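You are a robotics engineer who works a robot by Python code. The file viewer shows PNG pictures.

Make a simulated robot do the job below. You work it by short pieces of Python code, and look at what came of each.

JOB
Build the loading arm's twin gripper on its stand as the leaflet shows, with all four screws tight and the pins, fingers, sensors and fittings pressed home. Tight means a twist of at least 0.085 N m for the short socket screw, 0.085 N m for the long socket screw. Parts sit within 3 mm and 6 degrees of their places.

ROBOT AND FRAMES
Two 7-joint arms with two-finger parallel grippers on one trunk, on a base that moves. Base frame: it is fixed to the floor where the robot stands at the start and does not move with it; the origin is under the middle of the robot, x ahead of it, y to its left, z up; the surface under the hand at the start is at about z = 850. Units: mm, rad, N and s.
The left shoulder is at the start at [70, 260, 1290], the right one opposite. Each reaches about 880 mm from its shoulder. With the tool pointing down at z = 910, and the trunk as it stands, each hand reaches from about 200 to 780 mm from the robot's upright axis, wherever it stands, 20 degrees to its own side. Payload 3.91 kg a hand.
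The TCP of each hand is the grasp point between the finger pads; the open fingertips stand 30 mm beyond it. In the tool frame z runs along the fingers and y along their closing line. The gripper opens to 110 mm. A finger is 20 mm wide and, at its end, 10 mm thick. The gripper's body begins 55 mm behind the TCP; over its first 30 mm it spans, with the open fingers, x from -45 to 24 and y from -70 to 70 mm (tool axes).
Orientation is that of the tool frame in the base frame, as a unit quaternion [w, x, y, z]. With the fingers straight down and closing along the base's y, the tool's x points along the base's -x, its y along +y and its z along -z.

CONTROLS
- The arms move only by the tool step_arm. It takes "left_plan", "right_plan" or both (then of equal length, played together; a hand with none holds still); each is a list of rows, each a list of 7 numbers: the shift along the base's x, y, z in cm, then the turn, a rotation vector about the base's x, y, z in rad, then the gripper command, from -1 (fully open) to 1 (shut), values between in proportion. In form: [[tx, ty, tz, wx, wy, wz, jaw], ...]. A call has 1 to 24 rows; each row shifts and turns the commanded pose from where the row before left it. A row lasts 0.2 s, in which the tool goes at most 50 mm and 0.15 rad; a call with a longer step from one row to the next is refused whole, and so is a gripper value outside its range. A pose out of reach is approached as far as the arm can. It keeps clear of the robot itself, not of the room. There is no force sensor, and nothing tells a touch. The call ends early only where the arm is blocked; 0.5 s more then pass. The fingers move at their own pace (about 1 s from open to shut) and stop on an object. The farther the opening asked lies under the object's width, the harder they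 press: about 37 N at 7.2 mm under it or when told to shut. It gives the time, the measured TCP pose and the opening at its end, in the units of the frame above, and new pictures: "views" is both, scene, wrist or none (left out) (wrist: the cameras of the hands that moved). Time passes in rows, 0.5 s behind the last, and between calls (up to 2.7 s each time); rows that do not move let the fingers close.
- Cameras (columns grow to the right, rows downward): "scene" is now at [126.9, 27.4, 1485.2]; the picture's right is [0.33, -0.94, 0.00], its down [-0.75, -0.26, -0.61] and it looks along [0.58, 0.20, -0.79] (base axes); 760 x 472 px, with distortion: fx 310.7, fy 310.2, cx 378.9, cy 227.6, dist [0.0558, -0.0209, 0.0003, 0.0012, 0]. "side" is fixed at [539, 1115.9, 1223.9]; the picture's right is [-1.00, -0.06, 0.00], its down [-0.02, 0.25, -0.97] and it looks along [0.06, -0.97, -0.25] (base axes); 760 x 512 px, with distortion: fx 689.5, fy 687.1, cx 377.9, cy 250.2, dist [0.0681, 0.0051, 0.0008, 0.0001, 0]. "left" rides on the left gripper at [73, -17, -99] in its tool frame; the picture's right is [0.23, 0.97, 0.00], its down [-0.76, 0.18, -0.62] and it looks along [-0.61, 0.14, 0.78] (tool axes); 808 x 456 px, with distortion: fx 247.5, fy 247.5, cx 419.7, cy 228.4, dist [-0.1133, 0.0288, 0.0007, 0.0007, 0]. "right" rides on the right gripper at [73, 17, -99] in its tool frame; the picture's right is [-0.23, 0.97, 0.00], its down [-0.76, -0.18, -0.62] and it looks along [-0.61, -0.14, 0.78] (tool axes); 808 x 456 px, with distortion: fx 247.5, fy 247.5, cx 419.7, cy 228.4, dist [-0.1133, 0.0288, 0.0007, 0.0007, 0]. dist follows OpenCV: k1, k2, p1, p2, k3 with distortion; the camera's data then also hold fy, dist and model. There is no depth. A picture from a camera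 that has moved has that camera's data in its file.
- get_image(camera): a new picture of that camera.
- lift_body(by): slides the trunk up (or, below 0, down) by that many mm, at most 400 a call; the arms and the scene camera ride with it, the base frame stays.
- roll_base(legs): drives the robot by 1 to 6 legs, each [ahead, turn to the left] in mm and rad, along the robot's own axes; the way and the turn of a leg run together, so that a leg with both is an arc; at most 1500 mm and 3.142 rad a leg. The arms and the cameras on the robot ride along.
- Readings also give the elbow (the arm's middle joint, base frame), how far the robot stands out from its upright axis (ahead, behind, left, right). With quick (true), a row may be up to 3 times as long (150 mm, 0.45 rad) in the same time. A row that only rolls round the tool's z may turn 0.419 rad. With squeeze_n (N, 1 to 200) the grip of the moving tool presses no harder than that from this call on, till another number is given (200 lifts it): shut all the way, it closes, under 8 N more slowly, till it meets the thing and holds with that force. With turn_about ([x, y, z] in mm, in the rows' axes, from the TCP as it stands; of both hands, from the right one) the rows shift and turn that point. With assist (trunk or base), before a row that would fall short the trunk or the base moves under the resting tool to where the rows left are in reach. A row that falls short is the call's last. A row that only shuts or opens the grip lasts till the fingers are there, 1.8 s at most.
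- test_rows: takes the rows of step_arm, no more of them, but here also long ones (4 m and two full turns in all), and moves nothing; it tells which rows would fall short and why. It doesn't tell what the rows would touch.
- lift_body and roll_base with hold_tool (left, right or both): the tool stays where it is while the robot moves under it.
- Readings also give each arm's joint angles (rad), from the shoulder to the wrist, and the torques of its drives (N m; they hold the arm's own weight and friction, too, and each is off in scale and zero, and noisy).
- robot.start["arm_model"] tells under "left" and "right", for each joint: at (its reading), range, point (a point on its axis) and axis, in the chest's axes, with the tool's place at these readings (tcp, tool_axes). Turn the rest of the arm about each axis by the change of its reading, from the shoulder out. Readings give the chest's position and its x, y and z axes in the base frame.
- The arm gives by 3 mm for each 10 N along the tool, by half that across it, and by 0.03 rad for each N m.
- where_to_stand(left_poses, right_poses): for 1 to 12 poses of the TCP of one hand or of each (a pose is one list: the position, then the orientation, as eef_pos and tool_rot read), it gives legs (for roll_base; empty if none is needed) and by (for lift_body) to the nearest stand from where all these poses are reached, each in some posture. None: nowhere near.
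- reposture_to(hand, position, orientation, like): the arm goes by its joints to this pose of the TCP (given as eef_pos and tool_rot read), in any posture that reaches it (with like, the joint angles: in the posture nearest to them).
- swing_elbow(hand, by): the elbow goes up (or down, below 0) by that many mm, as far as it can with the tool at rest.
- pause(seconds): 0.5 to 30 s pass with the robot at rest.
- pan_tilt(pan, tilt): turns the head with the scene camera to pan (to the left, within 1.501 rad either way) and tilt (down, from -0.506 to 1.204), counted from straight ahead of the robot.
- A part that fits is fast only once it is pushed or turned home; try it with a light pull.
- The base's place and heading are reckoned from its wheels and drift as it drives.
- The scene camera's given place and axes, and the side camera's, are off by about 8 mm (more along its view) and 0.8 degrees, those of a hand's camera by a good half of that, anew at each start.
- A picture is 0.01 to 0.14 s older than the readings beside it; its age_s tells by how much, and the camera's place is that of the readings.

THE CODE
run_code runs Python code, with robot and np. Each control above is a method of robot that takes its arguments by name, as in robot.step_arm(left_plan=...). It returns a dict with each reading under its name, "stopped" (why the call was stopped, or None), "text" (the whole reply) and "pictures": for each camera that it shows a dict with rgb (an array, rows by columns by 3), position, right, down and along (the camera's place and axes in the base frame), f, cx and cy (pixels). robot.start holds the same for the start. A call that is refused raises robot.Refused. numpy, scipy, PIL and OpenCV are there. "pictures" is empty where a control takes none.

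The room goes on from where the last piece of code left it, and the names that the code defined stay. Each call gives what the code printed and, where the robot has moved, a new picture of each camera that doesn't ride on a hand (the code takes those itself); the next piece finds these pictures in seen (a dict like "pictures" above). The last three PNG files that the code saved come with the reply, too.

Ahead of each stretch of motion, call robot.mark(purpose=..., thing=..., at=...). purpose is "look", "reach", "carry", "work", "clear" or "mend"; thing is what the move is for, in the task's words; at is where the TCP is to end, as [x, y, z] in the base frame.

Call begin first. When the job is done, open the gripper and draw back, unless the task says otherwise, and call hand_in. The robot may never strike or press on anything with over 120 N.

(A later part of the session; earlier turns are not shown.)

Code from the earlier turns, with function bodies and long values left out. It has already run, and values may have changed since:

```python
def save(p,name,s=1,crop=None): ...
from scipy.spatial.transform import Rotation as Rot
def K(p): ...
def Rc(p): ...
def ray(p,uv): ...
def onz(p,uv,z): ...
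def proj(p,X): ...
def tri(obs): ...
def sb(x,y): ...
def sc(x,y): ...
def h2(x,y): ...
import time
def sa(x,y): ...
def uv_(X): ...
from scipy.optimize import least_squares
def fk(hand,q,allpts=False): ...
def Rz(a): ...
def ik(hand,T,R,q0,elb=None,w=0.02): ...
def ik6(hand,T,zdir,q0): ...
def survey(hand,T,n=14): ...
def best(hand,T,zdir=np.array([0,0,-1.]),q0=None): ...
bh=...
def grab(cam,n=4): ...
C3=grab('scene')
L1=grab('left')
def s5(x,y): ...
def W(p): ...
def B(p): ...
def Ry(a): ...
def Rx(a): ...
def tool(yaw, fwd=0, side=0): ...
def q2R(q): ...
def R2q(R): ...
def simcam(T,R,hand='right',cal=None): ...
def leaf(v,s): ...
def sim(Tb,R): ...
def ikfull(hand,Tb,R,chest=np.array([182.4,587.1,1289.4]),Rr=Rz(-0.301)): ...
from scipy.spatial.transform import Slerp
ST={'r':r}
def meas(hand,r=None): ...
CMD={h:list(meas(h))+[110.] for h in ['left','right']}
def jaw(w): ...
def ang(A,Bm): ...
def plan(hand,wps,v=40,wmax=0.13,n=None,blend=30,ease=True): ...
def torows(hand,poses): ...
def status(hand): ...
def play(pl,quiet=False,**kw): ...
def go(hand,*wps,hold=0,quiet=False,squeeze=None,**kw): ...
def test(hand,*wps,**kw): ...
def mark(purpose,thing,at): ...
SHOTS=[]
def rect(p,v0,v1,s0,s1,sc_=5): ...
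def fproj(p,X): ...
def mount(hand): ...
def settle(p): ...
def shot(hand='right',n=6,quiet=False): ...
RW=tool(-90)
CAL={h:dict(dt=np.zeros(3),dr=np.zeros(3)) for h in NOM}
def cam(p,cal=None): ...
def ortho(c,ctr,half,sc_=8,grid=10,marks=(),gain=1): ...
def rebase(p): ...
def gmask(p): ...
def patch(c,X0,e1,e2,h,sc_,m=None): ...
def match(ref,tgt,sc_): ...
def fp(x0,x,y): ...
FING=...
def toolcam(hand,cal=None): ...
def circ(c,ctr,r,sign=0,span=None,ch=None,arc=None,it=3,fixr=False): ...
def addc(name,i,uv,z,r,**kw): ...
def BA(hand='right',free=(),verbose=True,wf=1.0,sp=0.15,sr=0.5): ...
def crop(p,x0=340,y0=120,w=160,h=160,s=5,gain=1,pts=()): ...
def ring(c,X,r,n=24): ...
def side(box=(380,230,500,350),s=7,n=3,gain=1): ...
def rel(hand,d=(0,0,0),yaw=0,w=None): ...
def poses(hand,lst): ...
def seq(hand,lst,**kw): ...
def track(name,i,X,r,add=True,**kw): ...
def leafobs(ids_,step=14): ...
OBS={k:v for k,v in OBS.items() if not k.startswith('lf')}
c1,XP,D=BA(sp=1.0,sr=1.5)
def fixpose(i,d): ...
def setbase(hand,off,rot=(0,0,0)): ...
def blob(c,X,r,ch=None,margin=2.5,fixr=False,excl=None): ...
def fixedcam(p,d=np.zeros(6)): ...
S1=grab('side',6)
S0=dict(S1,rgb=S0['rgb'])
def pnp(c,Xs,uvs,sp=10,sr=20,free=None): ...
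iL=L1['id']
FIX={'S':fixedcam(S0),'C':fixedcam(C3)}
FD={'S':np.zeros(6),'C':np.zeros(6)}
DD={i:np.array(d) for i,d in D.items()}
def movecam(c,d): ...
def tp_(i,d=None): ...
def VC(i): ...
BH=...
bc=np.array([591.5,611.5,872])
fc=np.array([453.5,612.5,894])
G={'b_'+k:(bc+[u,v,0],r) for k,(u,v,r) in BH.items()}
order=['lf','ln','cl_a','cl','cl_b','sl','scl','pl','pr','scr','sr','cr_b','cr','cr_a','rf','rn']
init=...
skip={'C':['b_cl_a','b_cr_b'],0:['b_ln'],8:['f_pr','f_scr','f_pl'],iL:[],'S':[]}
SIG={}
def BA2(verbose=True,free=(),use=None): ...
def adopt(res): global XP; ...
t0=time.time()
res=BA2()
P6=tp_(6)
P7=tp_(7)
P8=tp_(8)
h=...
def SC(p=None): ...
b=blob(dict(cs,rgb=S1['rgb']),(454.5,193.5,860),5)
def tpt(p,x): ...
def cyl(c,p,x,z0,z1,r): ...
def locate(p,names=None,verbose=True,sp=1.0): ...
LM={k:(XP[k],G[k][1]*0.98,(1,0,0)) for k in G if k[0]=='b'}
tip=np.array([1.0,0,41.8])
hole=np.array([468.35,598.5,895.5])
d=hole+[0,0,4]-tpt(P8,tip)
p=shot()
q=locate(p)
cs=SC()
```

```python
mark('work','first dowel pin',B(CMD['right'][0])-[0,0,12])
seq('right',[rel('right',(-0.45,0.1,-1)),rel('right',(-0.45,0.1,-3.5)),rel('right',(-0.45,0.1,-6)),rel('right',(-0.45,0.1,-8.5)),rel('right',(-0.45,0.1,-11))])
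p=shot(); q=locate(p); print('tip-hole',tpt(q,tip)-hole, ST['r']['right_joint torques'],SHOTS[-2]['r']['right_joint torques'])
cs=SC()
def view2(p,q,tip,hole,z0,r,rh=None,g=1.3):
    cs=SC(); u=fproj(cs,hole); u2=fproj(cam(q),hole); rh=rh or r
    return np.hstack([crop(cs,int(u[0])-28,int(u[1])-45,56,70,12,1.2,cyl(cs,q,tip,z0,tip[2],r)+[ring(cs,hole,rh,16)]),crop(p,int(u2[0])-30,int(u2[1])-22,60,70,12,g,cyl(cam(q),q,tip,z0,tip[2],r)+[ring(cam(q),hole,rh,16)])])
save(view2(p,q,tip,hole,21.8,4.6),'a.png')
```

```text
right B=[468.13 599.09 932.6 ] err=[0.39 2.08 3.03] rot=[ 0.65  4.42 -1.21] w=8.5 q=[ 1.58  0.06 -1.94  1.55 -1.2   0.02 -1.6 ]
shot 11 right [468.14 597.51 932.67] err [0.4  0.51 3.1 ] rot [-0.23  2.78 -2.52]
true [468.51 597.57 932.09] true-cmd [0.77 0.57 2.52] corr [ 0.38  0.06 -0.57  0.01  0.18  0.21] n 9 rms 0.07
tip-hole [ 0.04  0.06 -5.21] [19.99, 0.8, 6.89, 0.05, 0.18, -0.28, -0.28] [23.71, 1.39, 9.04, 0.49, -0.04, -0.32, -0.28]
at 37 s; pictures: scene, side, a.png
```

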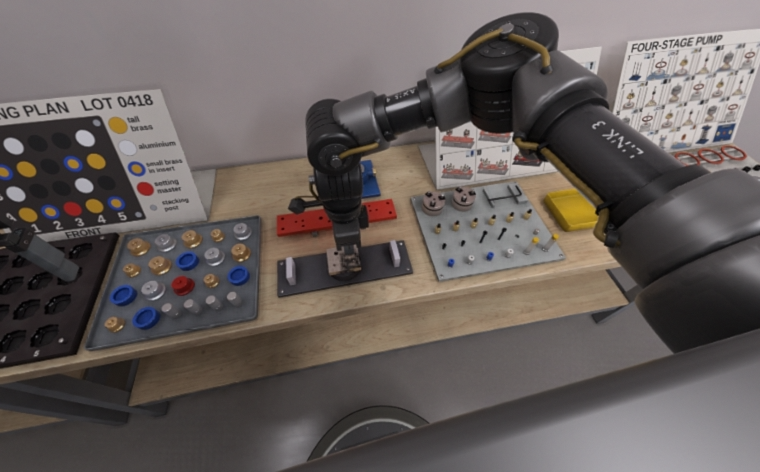

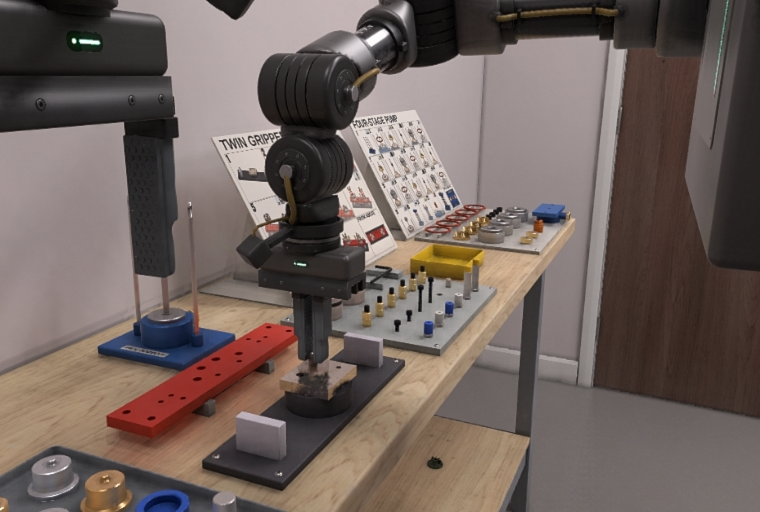

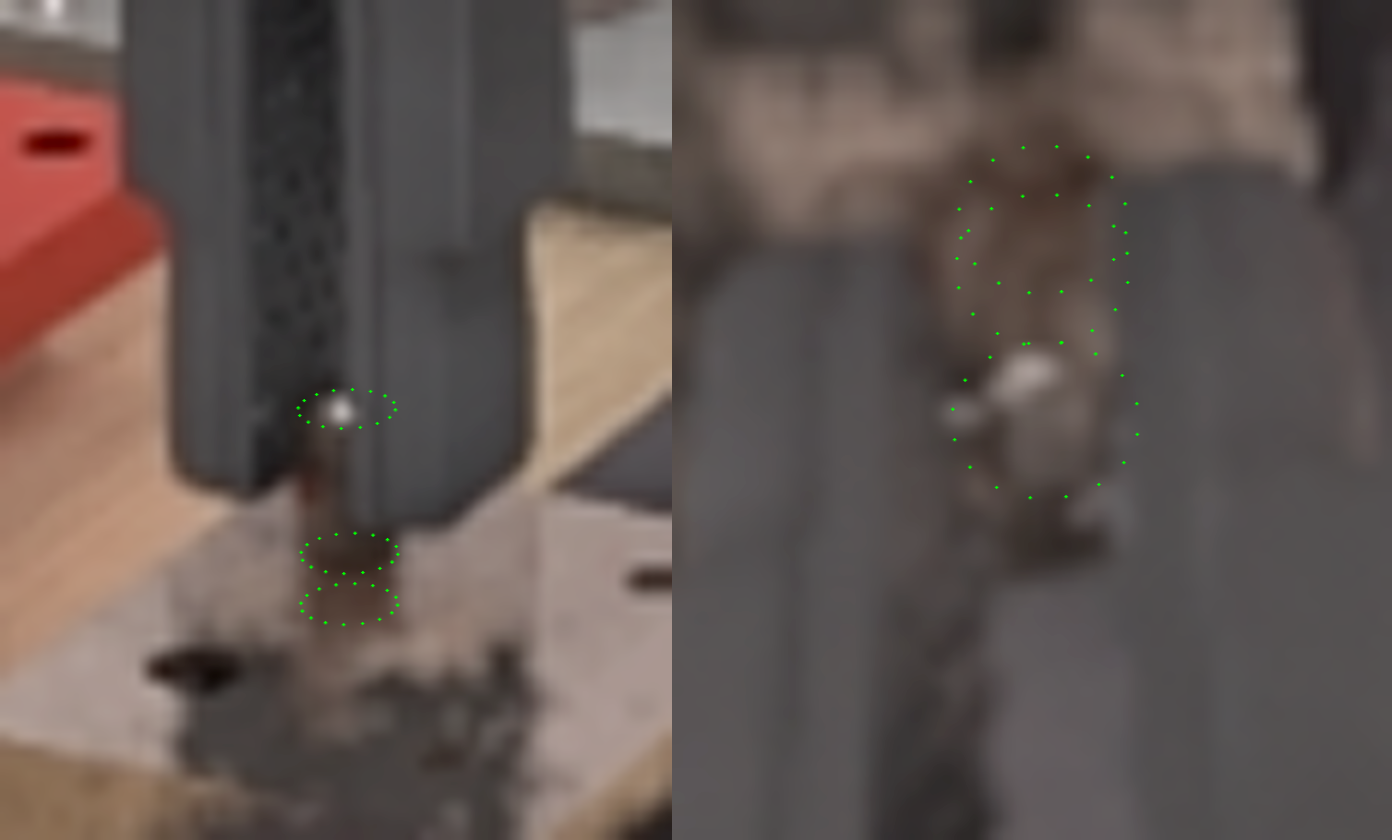

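```python
def push(hand,dz,step=2.5,**kw):
    n=int(np.ceil(abs(dz)/step)); return seq(hand,[rel(hand,(0,0,dz*(k+1)/n)) for k in range(n)],**kw)
push('right',-8)
p=shot(); q=locate(p); print('tip-hole',tpt(q,tip)-hole, ST['r']['right_joint torques'])
save(view2(p,q,tip,hole,21.8,4.6),'a.png')
```

```text
right B=[468.38 598.12 926.7 ] err=[0.64 1.11 5.13] rot=[ 4.42 -0.65 -2.85] w=8.5 q=[ 1.56  0.06 -1.95  1.54 -1.19  0.01 -1.61]
shot 12 right [467.76 597.77 927.5 ] err [0.02 0.76 5.93] rot [ 3.07  1.36 -2.66]
true [468.43 597.48 926.39] true-cmd [0.69 0.47 4.83] corr [ 0.66 -0.29 -1.1  -0.66  0.35  0.54] n 9 rms 0.09
tip-hole [  0.01   0.08 -10.9 ] [14.7, 0.41, 4.66, -0.02, 0.22, -0.11, -0.3]
at 39 s; pictures: scene, side, a.png
```

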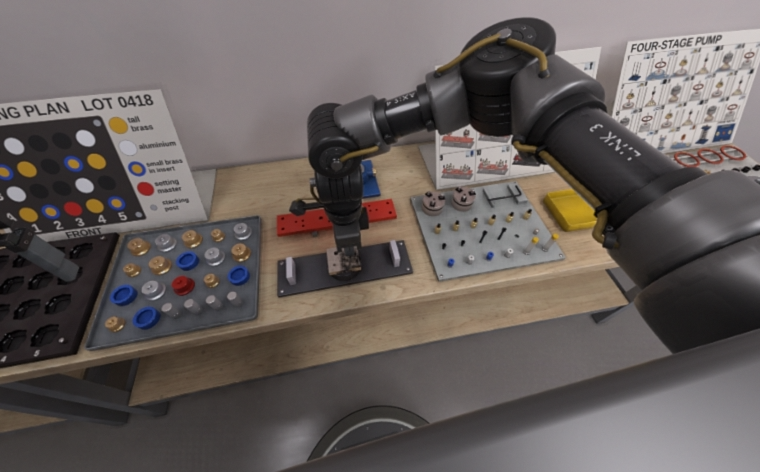

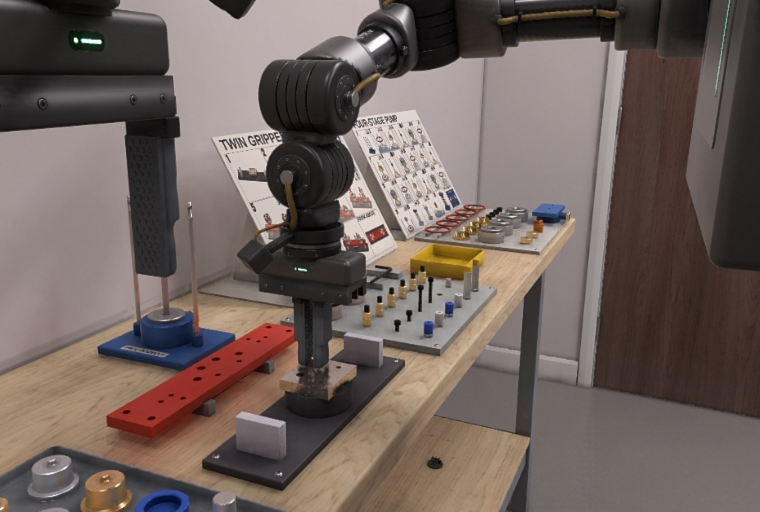

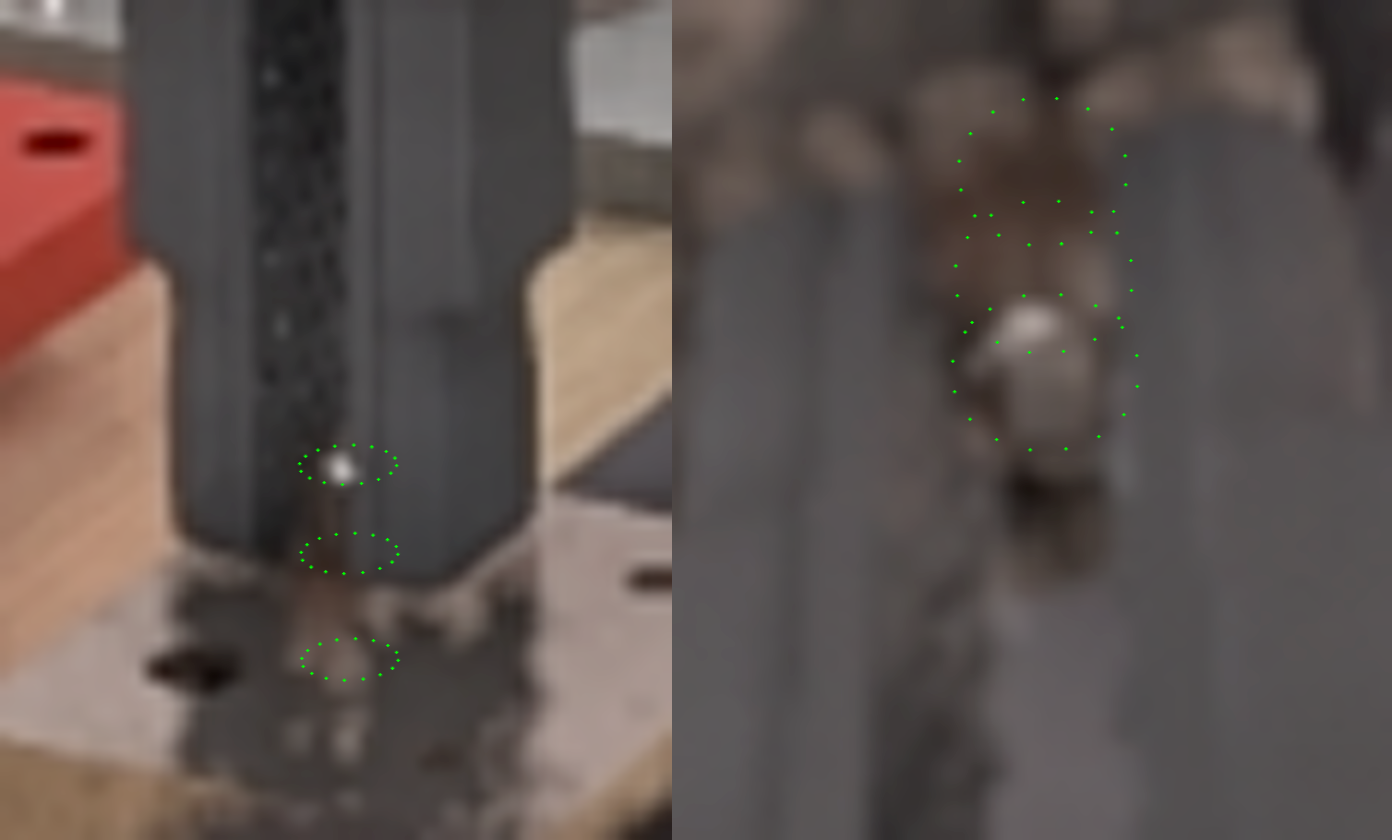

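```python
push('right',-4)
p=shot(); q=locate(p); print('tip-hole',tpt(q,tip)-hole, ST['r']['right_joint torques'])
save(view2(p,q,tip,hole,21.8,4.6),'a.png')
```

```text
right B=[467.36 597.42 926.9 ] err=[-0.38  0.42  9.33] rot=[ 1.64 -1.14 -2.85] w=8.6 q=[ 1.56  0.06 -1.95  1.54 -1.19  0.01 -1.61]
shot 13 right [468.65 597.61 924.08] err [0.9  0.6  6.52] rot [ 1.53 -0.24 -1.43]
true [468.33 597.67 925.03] true-cmd [0.59 0.66 7.47] corr [-0.32  0.06  0.95 -0.36 -0.18  0.04] n 9 rms 0.08
tip-hole [ -0.     0.22 -12.27] [12.64, 0.77, 3.58, 0.03, 0.44, -0.24, -0.18]
at 39 s; pictures: scene, side, a.png
```

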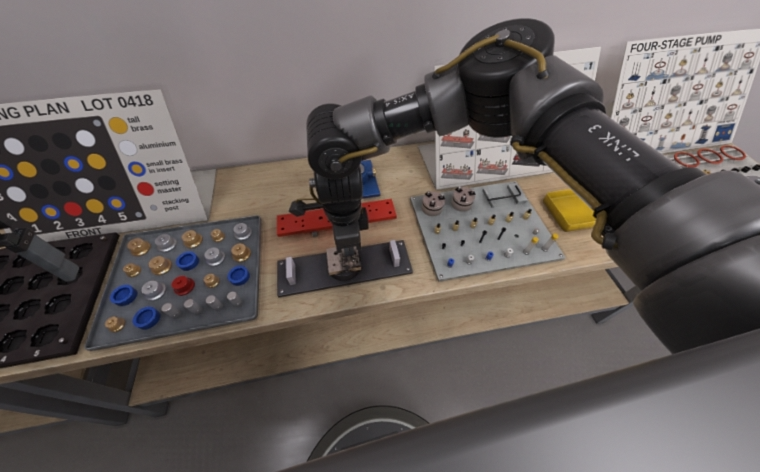

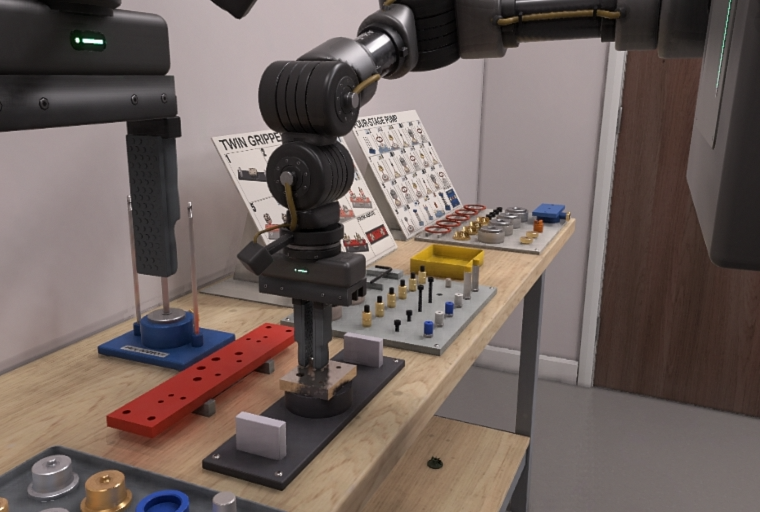

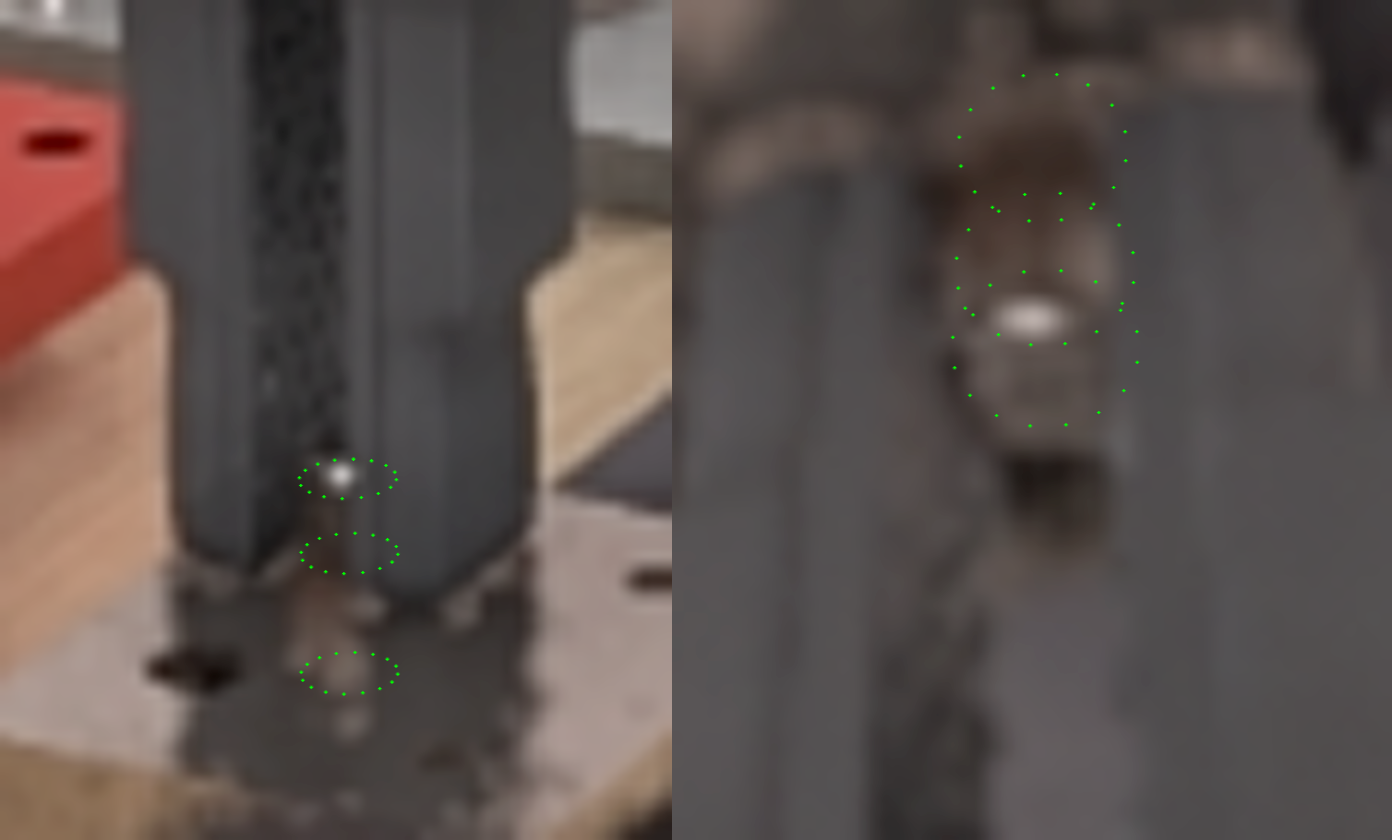

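```python
push('right',11.5,step=4)
p=shot(); q=locate(p); print('tip-hole',tpt(q,tip)-hole, ST['r']['right_joint torques'])
save(view2(p,q,tip,hole,21.8,4.6),'a.png')
```

```text
right B=[467.58 597.4  927.1 ] err=[-0.16  0.39 -1.97] rot=[ 1.79  6.07 -0.07] w=8.5 q=[ 1.56  0.06 -1.95  1.55 -1.19  0.01 -1.6 ]
shot 14 right [468.46 598.05 926.95] err [ 0.72  1.05 -2.12] rot [ 2.63  8.   -1.22]
true [468.64 597.63 925.63] true-cmd [ 0.9   0.63 -3.44] corr [ 0.18 -0.42 -1.32 -0.03  0.19  0.21] n 9 rms 0.11
tip-hole [ -0.05   0.24 -11.67] [25.2, 2.13, 8.34, -0.48, -0.7, -0.17, -0.21]
at 40 s; pictures: scene, side, a.png
```

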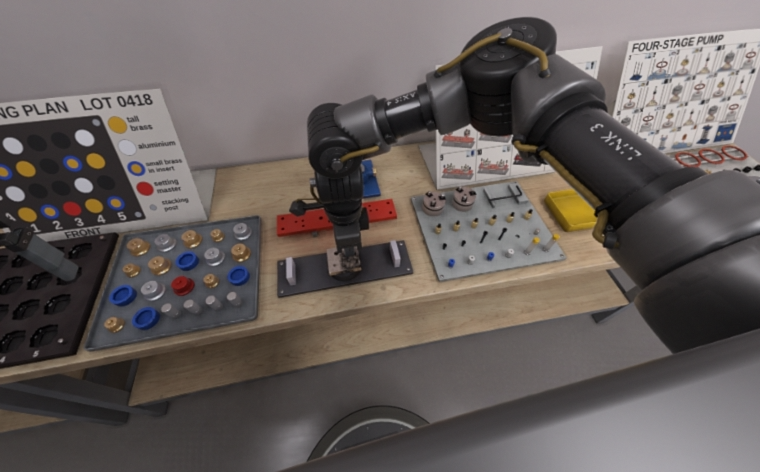

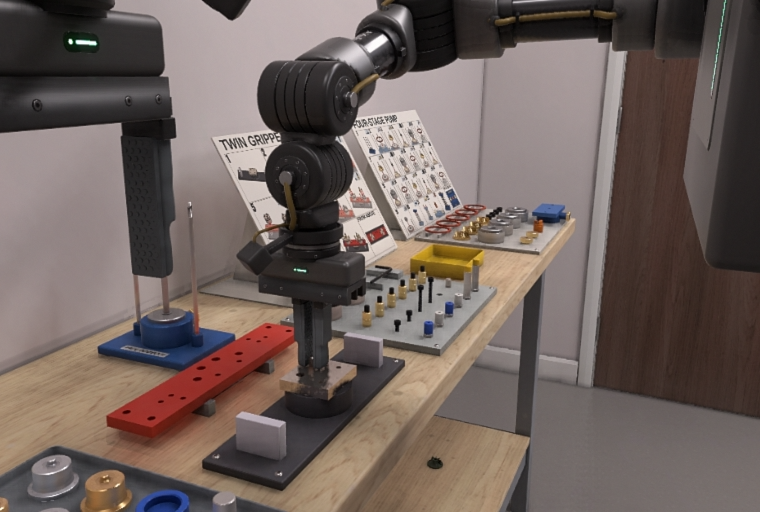

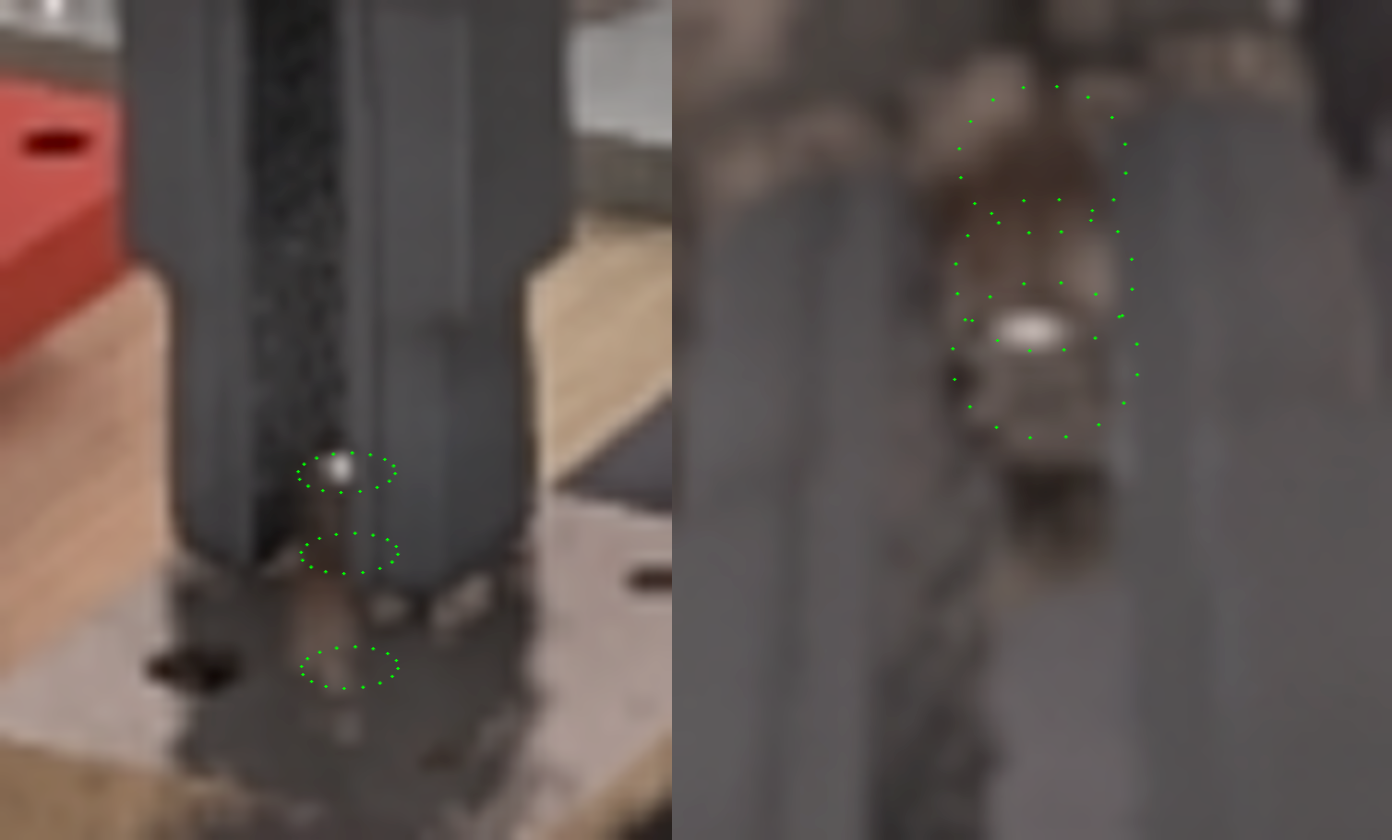

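```python
x,y,z=B(CMD['right'][0]); y+=1.0
seq('right',[((x,y-1,926.5),None,16),(None,None,16),((x,y,932),None,16),((x,y,939),None,16),(None,None,16),(None,None,0)])
pa=shot(); qa=locate(pa)
seq('right',[((x,y,zz),None,0) for zz in (935,932)])
pb=shot(); qb=locate(pb); print(ST['r']['right_joint torques'])
seq('right',[((x,y,zz),None,0) for zz in (928,924,921.5)])
p=shot(); q=locate(p); print(ST['r']['right_joint torques'])
save(view2(p,q,tip,hole,21.8,4.6),'a.png')
```

```text
right B=[467.45 598.63 937.9 ] err=[-0.29  0.62 -1.1 ] rot=[ 3.43  4.92 -0.07] w=0.0 q=[ 1.58  0.07 -1.93  1.56 -1.21  0.02 -1.59]
shot 15 right [466.7  598.42 937.25] err [-1.04  0.41 -1.75] rot [ 2.15  6.01 -2.8 ]
true [467.76 598.08 937.36] true-cmd [ 0.02  0.08 -1.64] corr [ 1.06 -0.33  0.11 -0.13 -0.02  0.85] n 9 rms 0.09
right B=[467.24 598.02 936.7 ] err=[-0.5   0.01  4.7 ] rot=[ 3.93  2.14 -2.85] w=0.0 q=[ 1.58  0.06 -1.94  1.55 -1.2   0.02 -1.59]
shot 16 right [466.77 597.5  936.27] err [-0.97 -0.5   4.27] rot [ 2.16  1.79 -1.92]
true [467.74 598.22 936.07] true-cmd [-0.    0.21  4.07] corr [ 0.97  0.71 -0.2   0.22  0.13 -0.16] n 9 rms 0.10
[17.46, -0.09, 5.09, 0.4, 0.34, -0.32, -0.23]
right B=[467.2  598.43 936.4 ] err=[-0.54  0.42 14.9 ] rot=[ 0.5  -2.78 -2.85] w=0.0 q=[ 1.58  0.06 -1.94  1.55 -1.2   0.02 -1.6 ]
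shot 17 right [467.31 599.33 935.35] err [-0.43  1.32 13.85] rot [ 1.53 -2.51 -2.65]
true [467.71 598.54 935.64] true-cmd [-0.03  0.53 14.14] corr [ 0.4  -0.79  0.3  -0.08  0.04 -0.49] n 9 rms 0.10
[6.95, -0.75, 0.32, 0.06, 1.25, -0.54, -0.23]
at 43 s; pictures: scene, side, a.png
```

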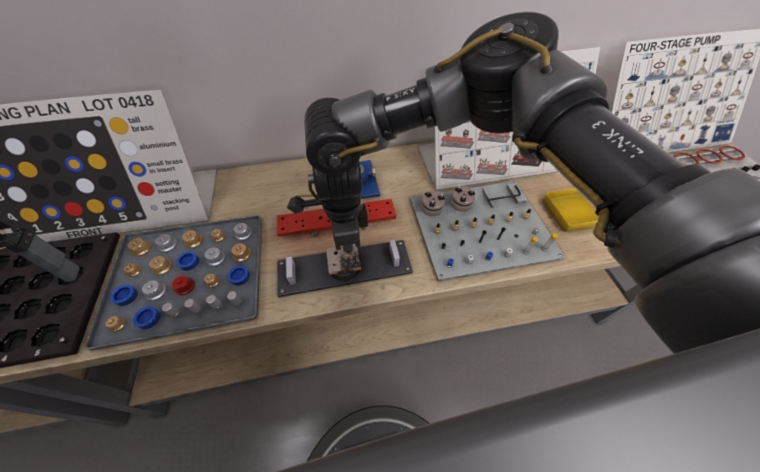

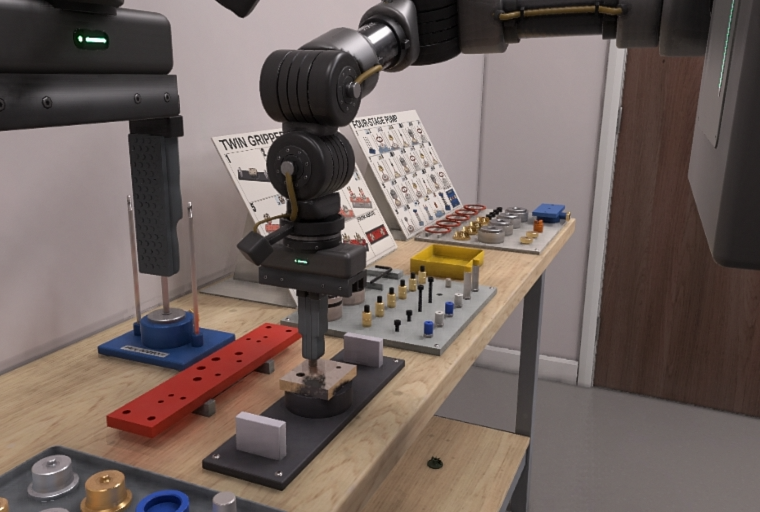

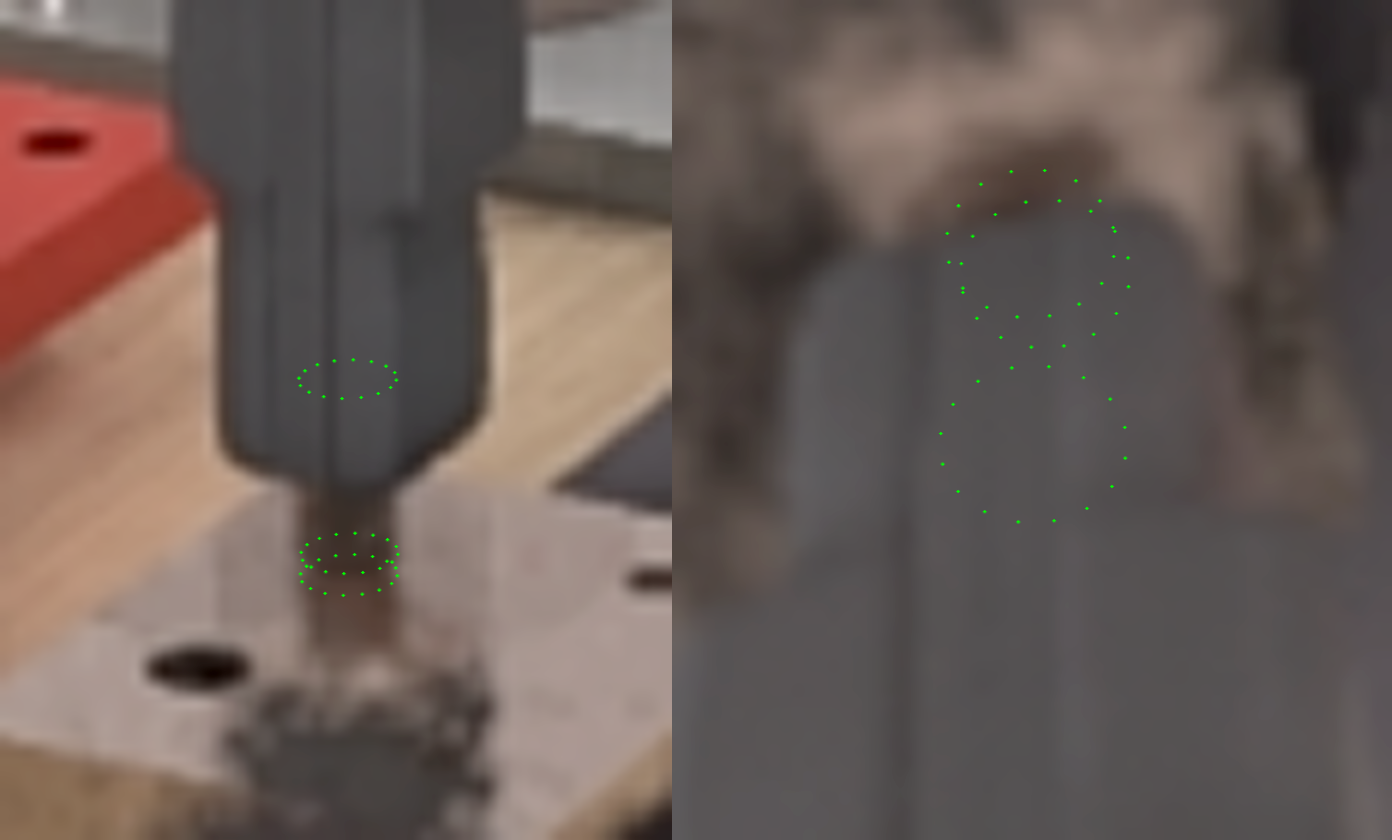

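```python
def locate(p,names=None,verbose=True,free=True,off=(0,0,0)):
    i=p['id']; DD.setdefault(i,np.zeros(6)); m=gmask(p); dc=B(p['cmd'][0])+np.array(off)-p['Tb']
    sc_=np.array([0.8,0.8,0.9]) if free else np.array([2,2,1e3])
    pri=lambda d:np.r_[d[:3]/0.9,(d[:3]-dc)/sc_,d[3:]/1.3]
    DD[i]=least_squares(pri,np.zeros(6)).x
    for it in range(2):
        c=cam(tp_(i)); Xs=[];uvs=[];nm=[]
        for k in (names or LM):
            X_,r_,ch=LM[k][:3]; u=fproj(c,X_); dX=X_-c['position']
            if dX@c['along']<0.45*np.linalg.norm(dX) or not(5<u[0]<803 and 5<u[1]<451) or not m[int(u[1]),int(u[0])] or np.linalg.norm(dX)>330: continue
            if len(LM[k])>3:
                try: b=circ(c,X_,r_,ch=ch,**LM[k][3]); b=(b[0],b[1],b[2]/2.5)
                except Exception: b=None
            else: b=blob(c,X_,r_,ch=ch,margin=2.5)
            if b and np.linalg.norm(b[0]-X_)<(2.5 if it==0 else 1) and b[2]<0.12 and abs(b[1]-r_)<0.7: Xs.append(X_);uvs.append(fproj(c,b[0]));nm.append(k)
        if not Xs: print('no landmarks',tp_(i)['Tb']); return tp_(i)
        Xs=np.array(Xs);uvs=np.array(uvs); sg=np.array([0.3 if len(LM[k])>3 else 0.15 for k in nm])[:,None]
        s=least_squares(lambda d:np.r_[((fproj(cam(tp_(i,d)),Xs)-uvs)/sg).ravel(),pri(d)],DD[i],loss='soft_l1',f_scale=2); DD[i]=s.x
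    for k,u in zip(nm,uvs): OBS.setdefault(k,{})[i]=u
    q=tp_(i)
    if verbose: print('  true',q['Tb'],'true-cmd',q['Tb']-B(p['cmd'][0]),'corr',s.x,'n',len(nm),nm if len(nm)<7 else '','rms %.2f'%np.sqrt(np.mean((fproj(cam(q),Xs)-uvs)**2)))
    return q
LM['white2']=(XP['white2'],6.15,None,dict(sign=-1)); LM['blue2']=(XP['blue2'],1.6,(0,0,1),dict(sign=1)); LM['ls2']=(XP['ls2'],4.6,None,dict(sign=1))
LM['t_pin1']=(np.array([454.35,193.7,860.3]),4.9,None)
mark('reach','second dowel pin',(454.4,147.6,897))
go('right',((x,y,960),None,0),((466,560,980),RW,20),((456,200,975),RW,20),((454.4,147.6,950),RW,20),((454.4,147.6,922),RW,20))
p=shot(); q=locate(p)
save(ortho(cam(q),(455,170,875),(60,45),8,marks=[(454.4,147.6,4.6)]),'a.png')
```

```text
right B=[453.86 147.28 923.2 ] err=[-0.54 -0.32  1.2 ] rot=[0.65 4.42 1.57] w=20.4 q=[ 1.68  1.07 -2.15  1.68 -1.09  0.01 -2.5 ]
shot 18 right [453.86 147.31 922.3 ] err [-0.54 -0.29  0.3 ] rot [0.06 5.86 2.73]
  true [454.23 147.73 922.72] true-cmd [-0.17  0.13  0.72] corr [0.36 0.42 0.42 0.12 0.27 0.06] n 3 ['white2', 'ls2', 't_pin1'] rms 0.11
at 47 s; pictures: scene, side, a.png
```

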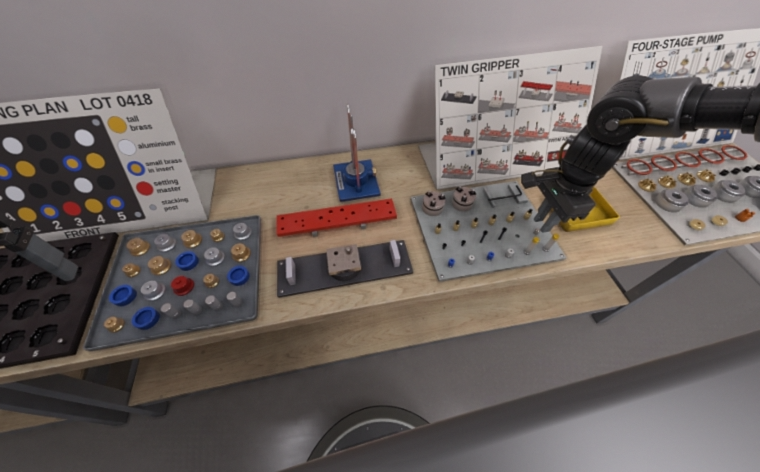

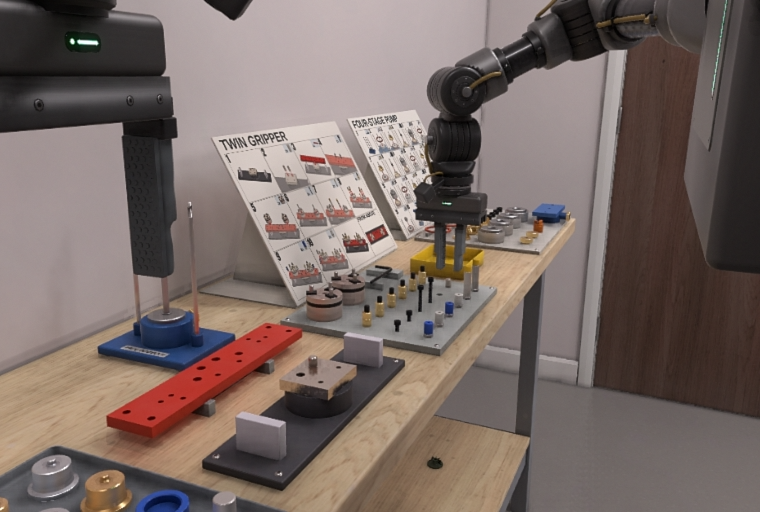

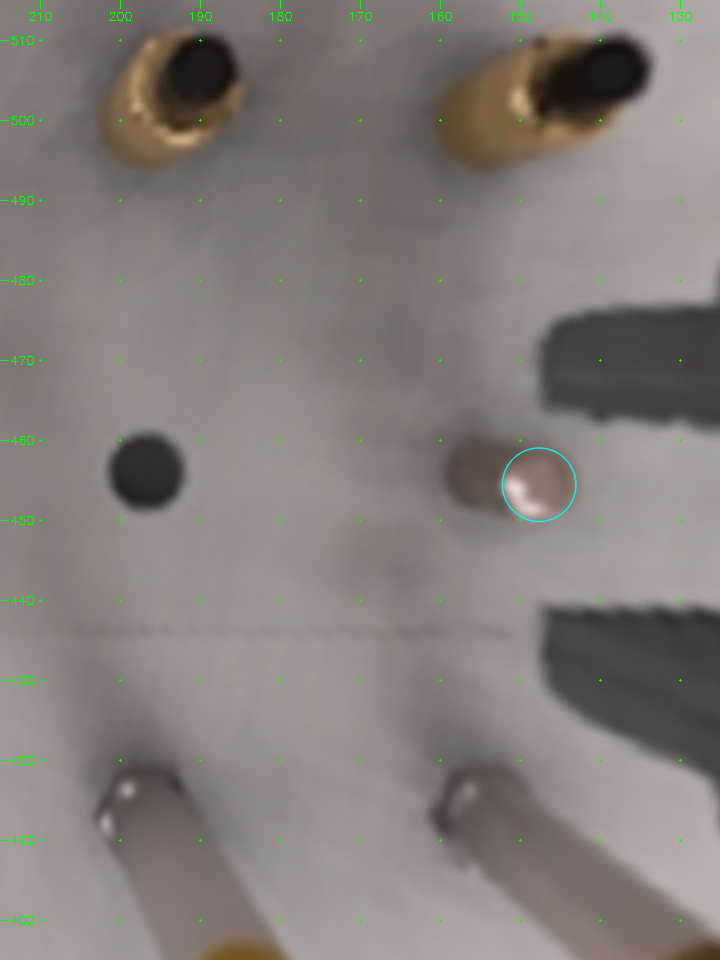

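```python
def descend(hand,tgt,v=9,w=None):
    T0=B(CMD[hand][0]); tgt=np.array(tgt,float); n=max(2,int(np.ceil(np.linalg.norm(tgt-T0)/v))+1)
    out=[]
    for k in range(1,n+1):
        s=k/n; sz=1-(1-s)**1.6; sx=min(1,2*s); t=T0+(tgt-T0)*np.array([sx,sx,sz]); out.append((t,None,w))
    return out
def pick(X,zg,q,p,hand='right',wc=0,**kw):
    off=q['Tb']-B(p['cmd'][0]); tgt=np.array([X[0]-0.6*off[0],X[1]-0.6*off[1],zg-0.5*off[2]])
    seq(hand,descend(hand,tgt)+[(None,None,None),(None,None,wc)],**kw)
    p=shot(hand); g=locate(p,free=False); x=(np.array(X)-g['Tb'])@g['Rb']; print('  part in tool',x); return p,g,x
def carry(tgt,zt=975,R=None,lift=18,w=None,hand='right',R0=None):
    T0=B(CMD[hand][0]); tgt=np.array(tgt,float); R=CMD[hand][1] if R is None else R
    dxy=np.r_[(tgt-T0)[:2],0]; L=np.linalg.norm(dxy); e=dxy/max(L,1e-6); a=min(45,L/3)
    up=[(T0+[0,0,lift*s],None,w) for s in (0.25,0.6,1)] if lift else []
    pre=poses(hand,up); keep=CMD[hand]
    if pre: CMD[hand]=list(pre[-1])
    z0=T0[2]+lift; zt=max(zt,z0,tgt[2]); R0=CMD[hand][1]
    wps=[]
    if zt-z0>15: wps.append((np.r_[T0[:2]+e[:2]*2,z0+(zt-z0)*0.7],R0,w))
    sl=Slerp([0,1],Rot.from_matrix([R0,R]))
    wps+=[(np.r_[T0[:2]+e[:2]*a,zt],sl(0.1).as_matrix(),w),(np.r_[tgt[:2]-e[:2]*a,zt],sl(0.9).as_matrix(),w)]
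    if zt-tgt[2]>15: wps.append((np.r_[tgt[:2]-e[:2]*2,tgt[2]+(zt-tgt[2])*0.65],R,w))
    wps.append((tgt,R,w))
    pl=plan(hand,wps); CMD[hand]=keep
    last=pl[-1]; prev=pl[-2]
    pl=pl[:-1]+[(prev[0]*0.25+last[0]*0.75,last[1],last[2]),last]
    return play({hand:pre+pl})
pg,g,x=pick((454.4,147.6,875.3),897.5,q,p)
tip=np.array([x[0],0,x[2]+20.5]); hole=np.array([468.45,626.5,895.5])
mark('carry','second dowel pin',(468,626.5,930))
carry((hole[0]-0.3,hole[1]-tip[0]-0.3,hole[2]+tip[2]+7))
p=shot(); q=locate(p); print('tip-hole',tpt(q,tip)-hole)
save(view2(p,q,tip,hole,x[2],4.6),'a.png')
```

```text
right B=[454.25 147.1  897.5 ] err=[-0.26 -0.43  0.36] rot=[0.65 4.42 1.57] w=8.7 q=[ 1.61  1.05 -2.15  1.64 -1.03 -0.01 -2.51]
shot 19 right [454.4  147.06 898.17] err [-0.1  -0.46  1.03] rot [1.52 4.96 0.9 ]
  true [454.75 147.05 896.44] true-cmd [ 0.24 -0.48 -0.7 ] corr [ 0.34 -0.02 -1.74  0.22 -0.07  0.9 ] n 2 ['white2', 't_pin1'] rms 0.17
  part in tool [ 0.52 -0.24 21.14]
right B=[469.08 625.76 944.7 ] err=[0.93 0.08 0.56] rot=[0.65 4.42 1.57] w=8.6 q=[ 1.61 -0.01 -1.94  1.51 -1.21  0.07 -1.57]
shot 20 right [468.08 626.2  945.38] err [-0.07  0.52  1.24] rot [-1.01  6.33  2.45]
  true [468.55 625.89 943.88] true-cmd [ 0.4   0.2  -0.26] corr [ 0.47 -0.32 -1.5   0.58  0.55 -0.27] n 11  rms 0.11
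tip-hole [-0.19 -0.11  6.74]
at 53 s; pictures: scene, side, a.png
```

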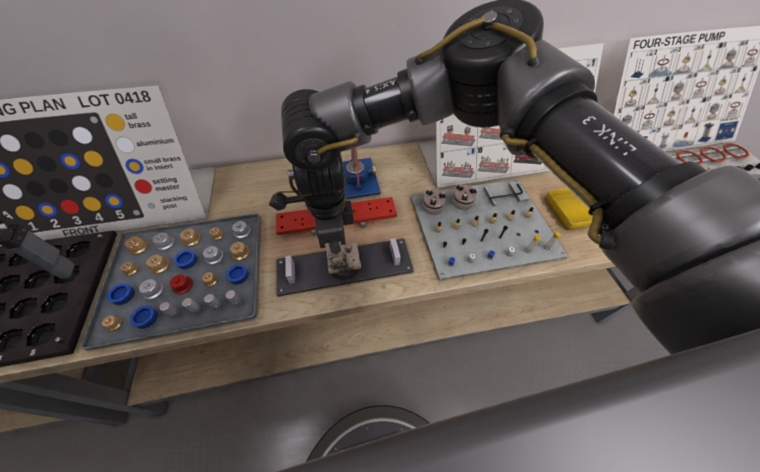

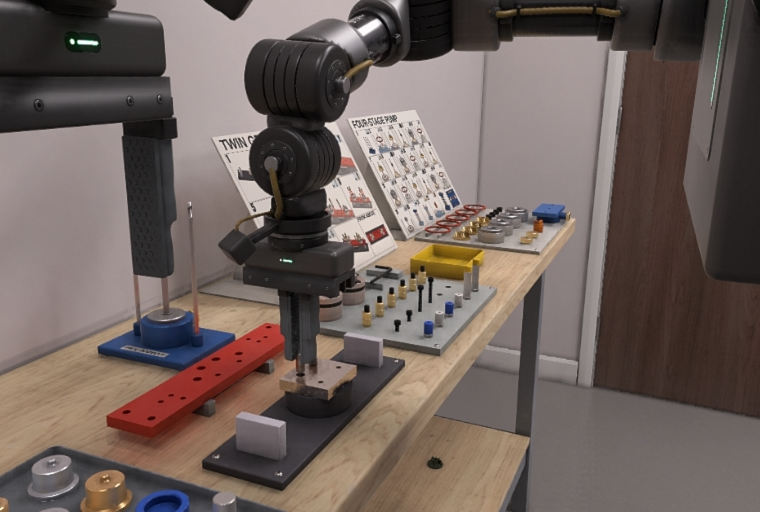

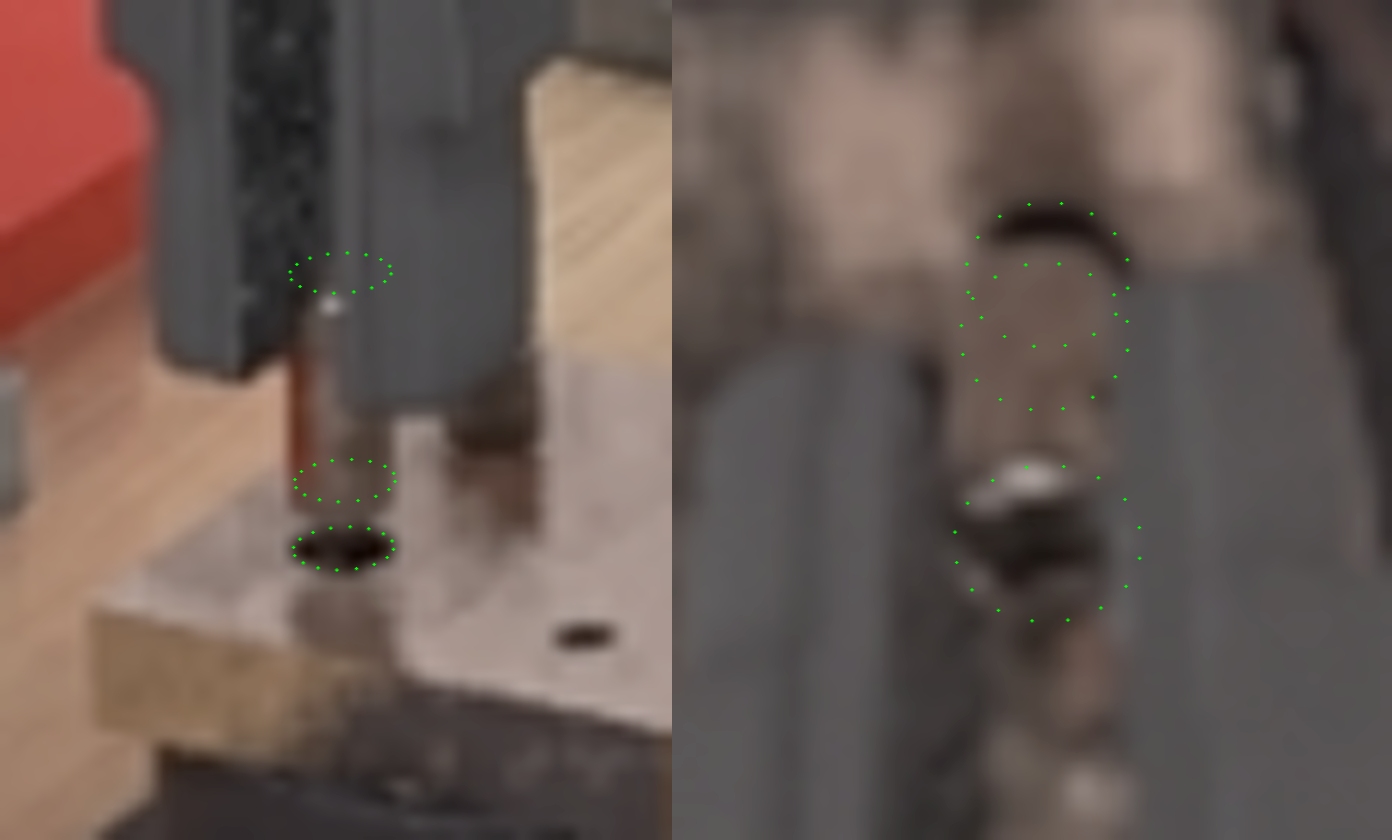

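```python
def press(d,ztarget,hand='right',step=3.0):
    T0=B(CMD[hand][0]); dz=ztarget-T0[2]; n=int(np.ceil(abs(dz)/step))
    return seq(hand,[(T0+[d[0],d[1],dz*(k+1)/n],None,None) for k in range(n)])
mark('work','second dowel pin',(468,626,928))
press((0.05,0.0),921)
p=shot(); q=locate(p,free=False); print(ST['r']['right_joint torques']); a=view2(p,q,tip+[0,0,1.7],hole,x[2]+1.7,4.6)
push('right',10.5,step=4)
p=shot(); q=locate(p,free=False); print(ST['r']['right_joint torques']); b=view2(p,q,tip+[0,0,1.7],hole,x[2]+1.7,4.6)
save(np.vstack([a,b]),'a.png')
```

```text
right B=[467.1  626.21 928.  ] err=[-1.1   0.52  7.  ] rot=[ 2.29  3.28 -0.07] w=8.6 q=[ 1.58 -0.02 -1.96  1.48 -1.19  0.05 -1.59]
shot 21 right [467.82 627.13 927.81] err [-0.38  1.45  6.81] rot [-0.03  0.51  0.8 ]
  true [468.36 626.   927.36] true-cmd [0.16 0.32 6.36] corr [ 0.54 -1.13 -0.45 -0.82  0.28 -0.33] n 10  rms 0.14
[15.47, 0.0, 4.53, 0.36, 0.64, -0.22, -0.19]
right B=[467.42 626.22 928.1 ] err=[-0.78  0.53 -3.4 ] rot=[-1.49  8.35  1.57] w=8.6 q=[ 1.59 -0.02 -1.95  1.49 -1.19  0.05 -1.59]
shot 22 right [467.81 626.82 928.76] err [-0.39  1.13 -2.74] rot [-1.66  8.18  3.24]
  true [468.66 626.   927.7 ] true-cmd [ 0.46  0.32 -3.8 ] corr [ 0.85 -0.81 -1.06 -0.34  0.18 -0.96] n 10  rms 0.15
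[26.95, 2.36, 10.09, -0.14, 0.01, -0.24, -0.18]
at 56 s; pictures: scene, side, a.png
```

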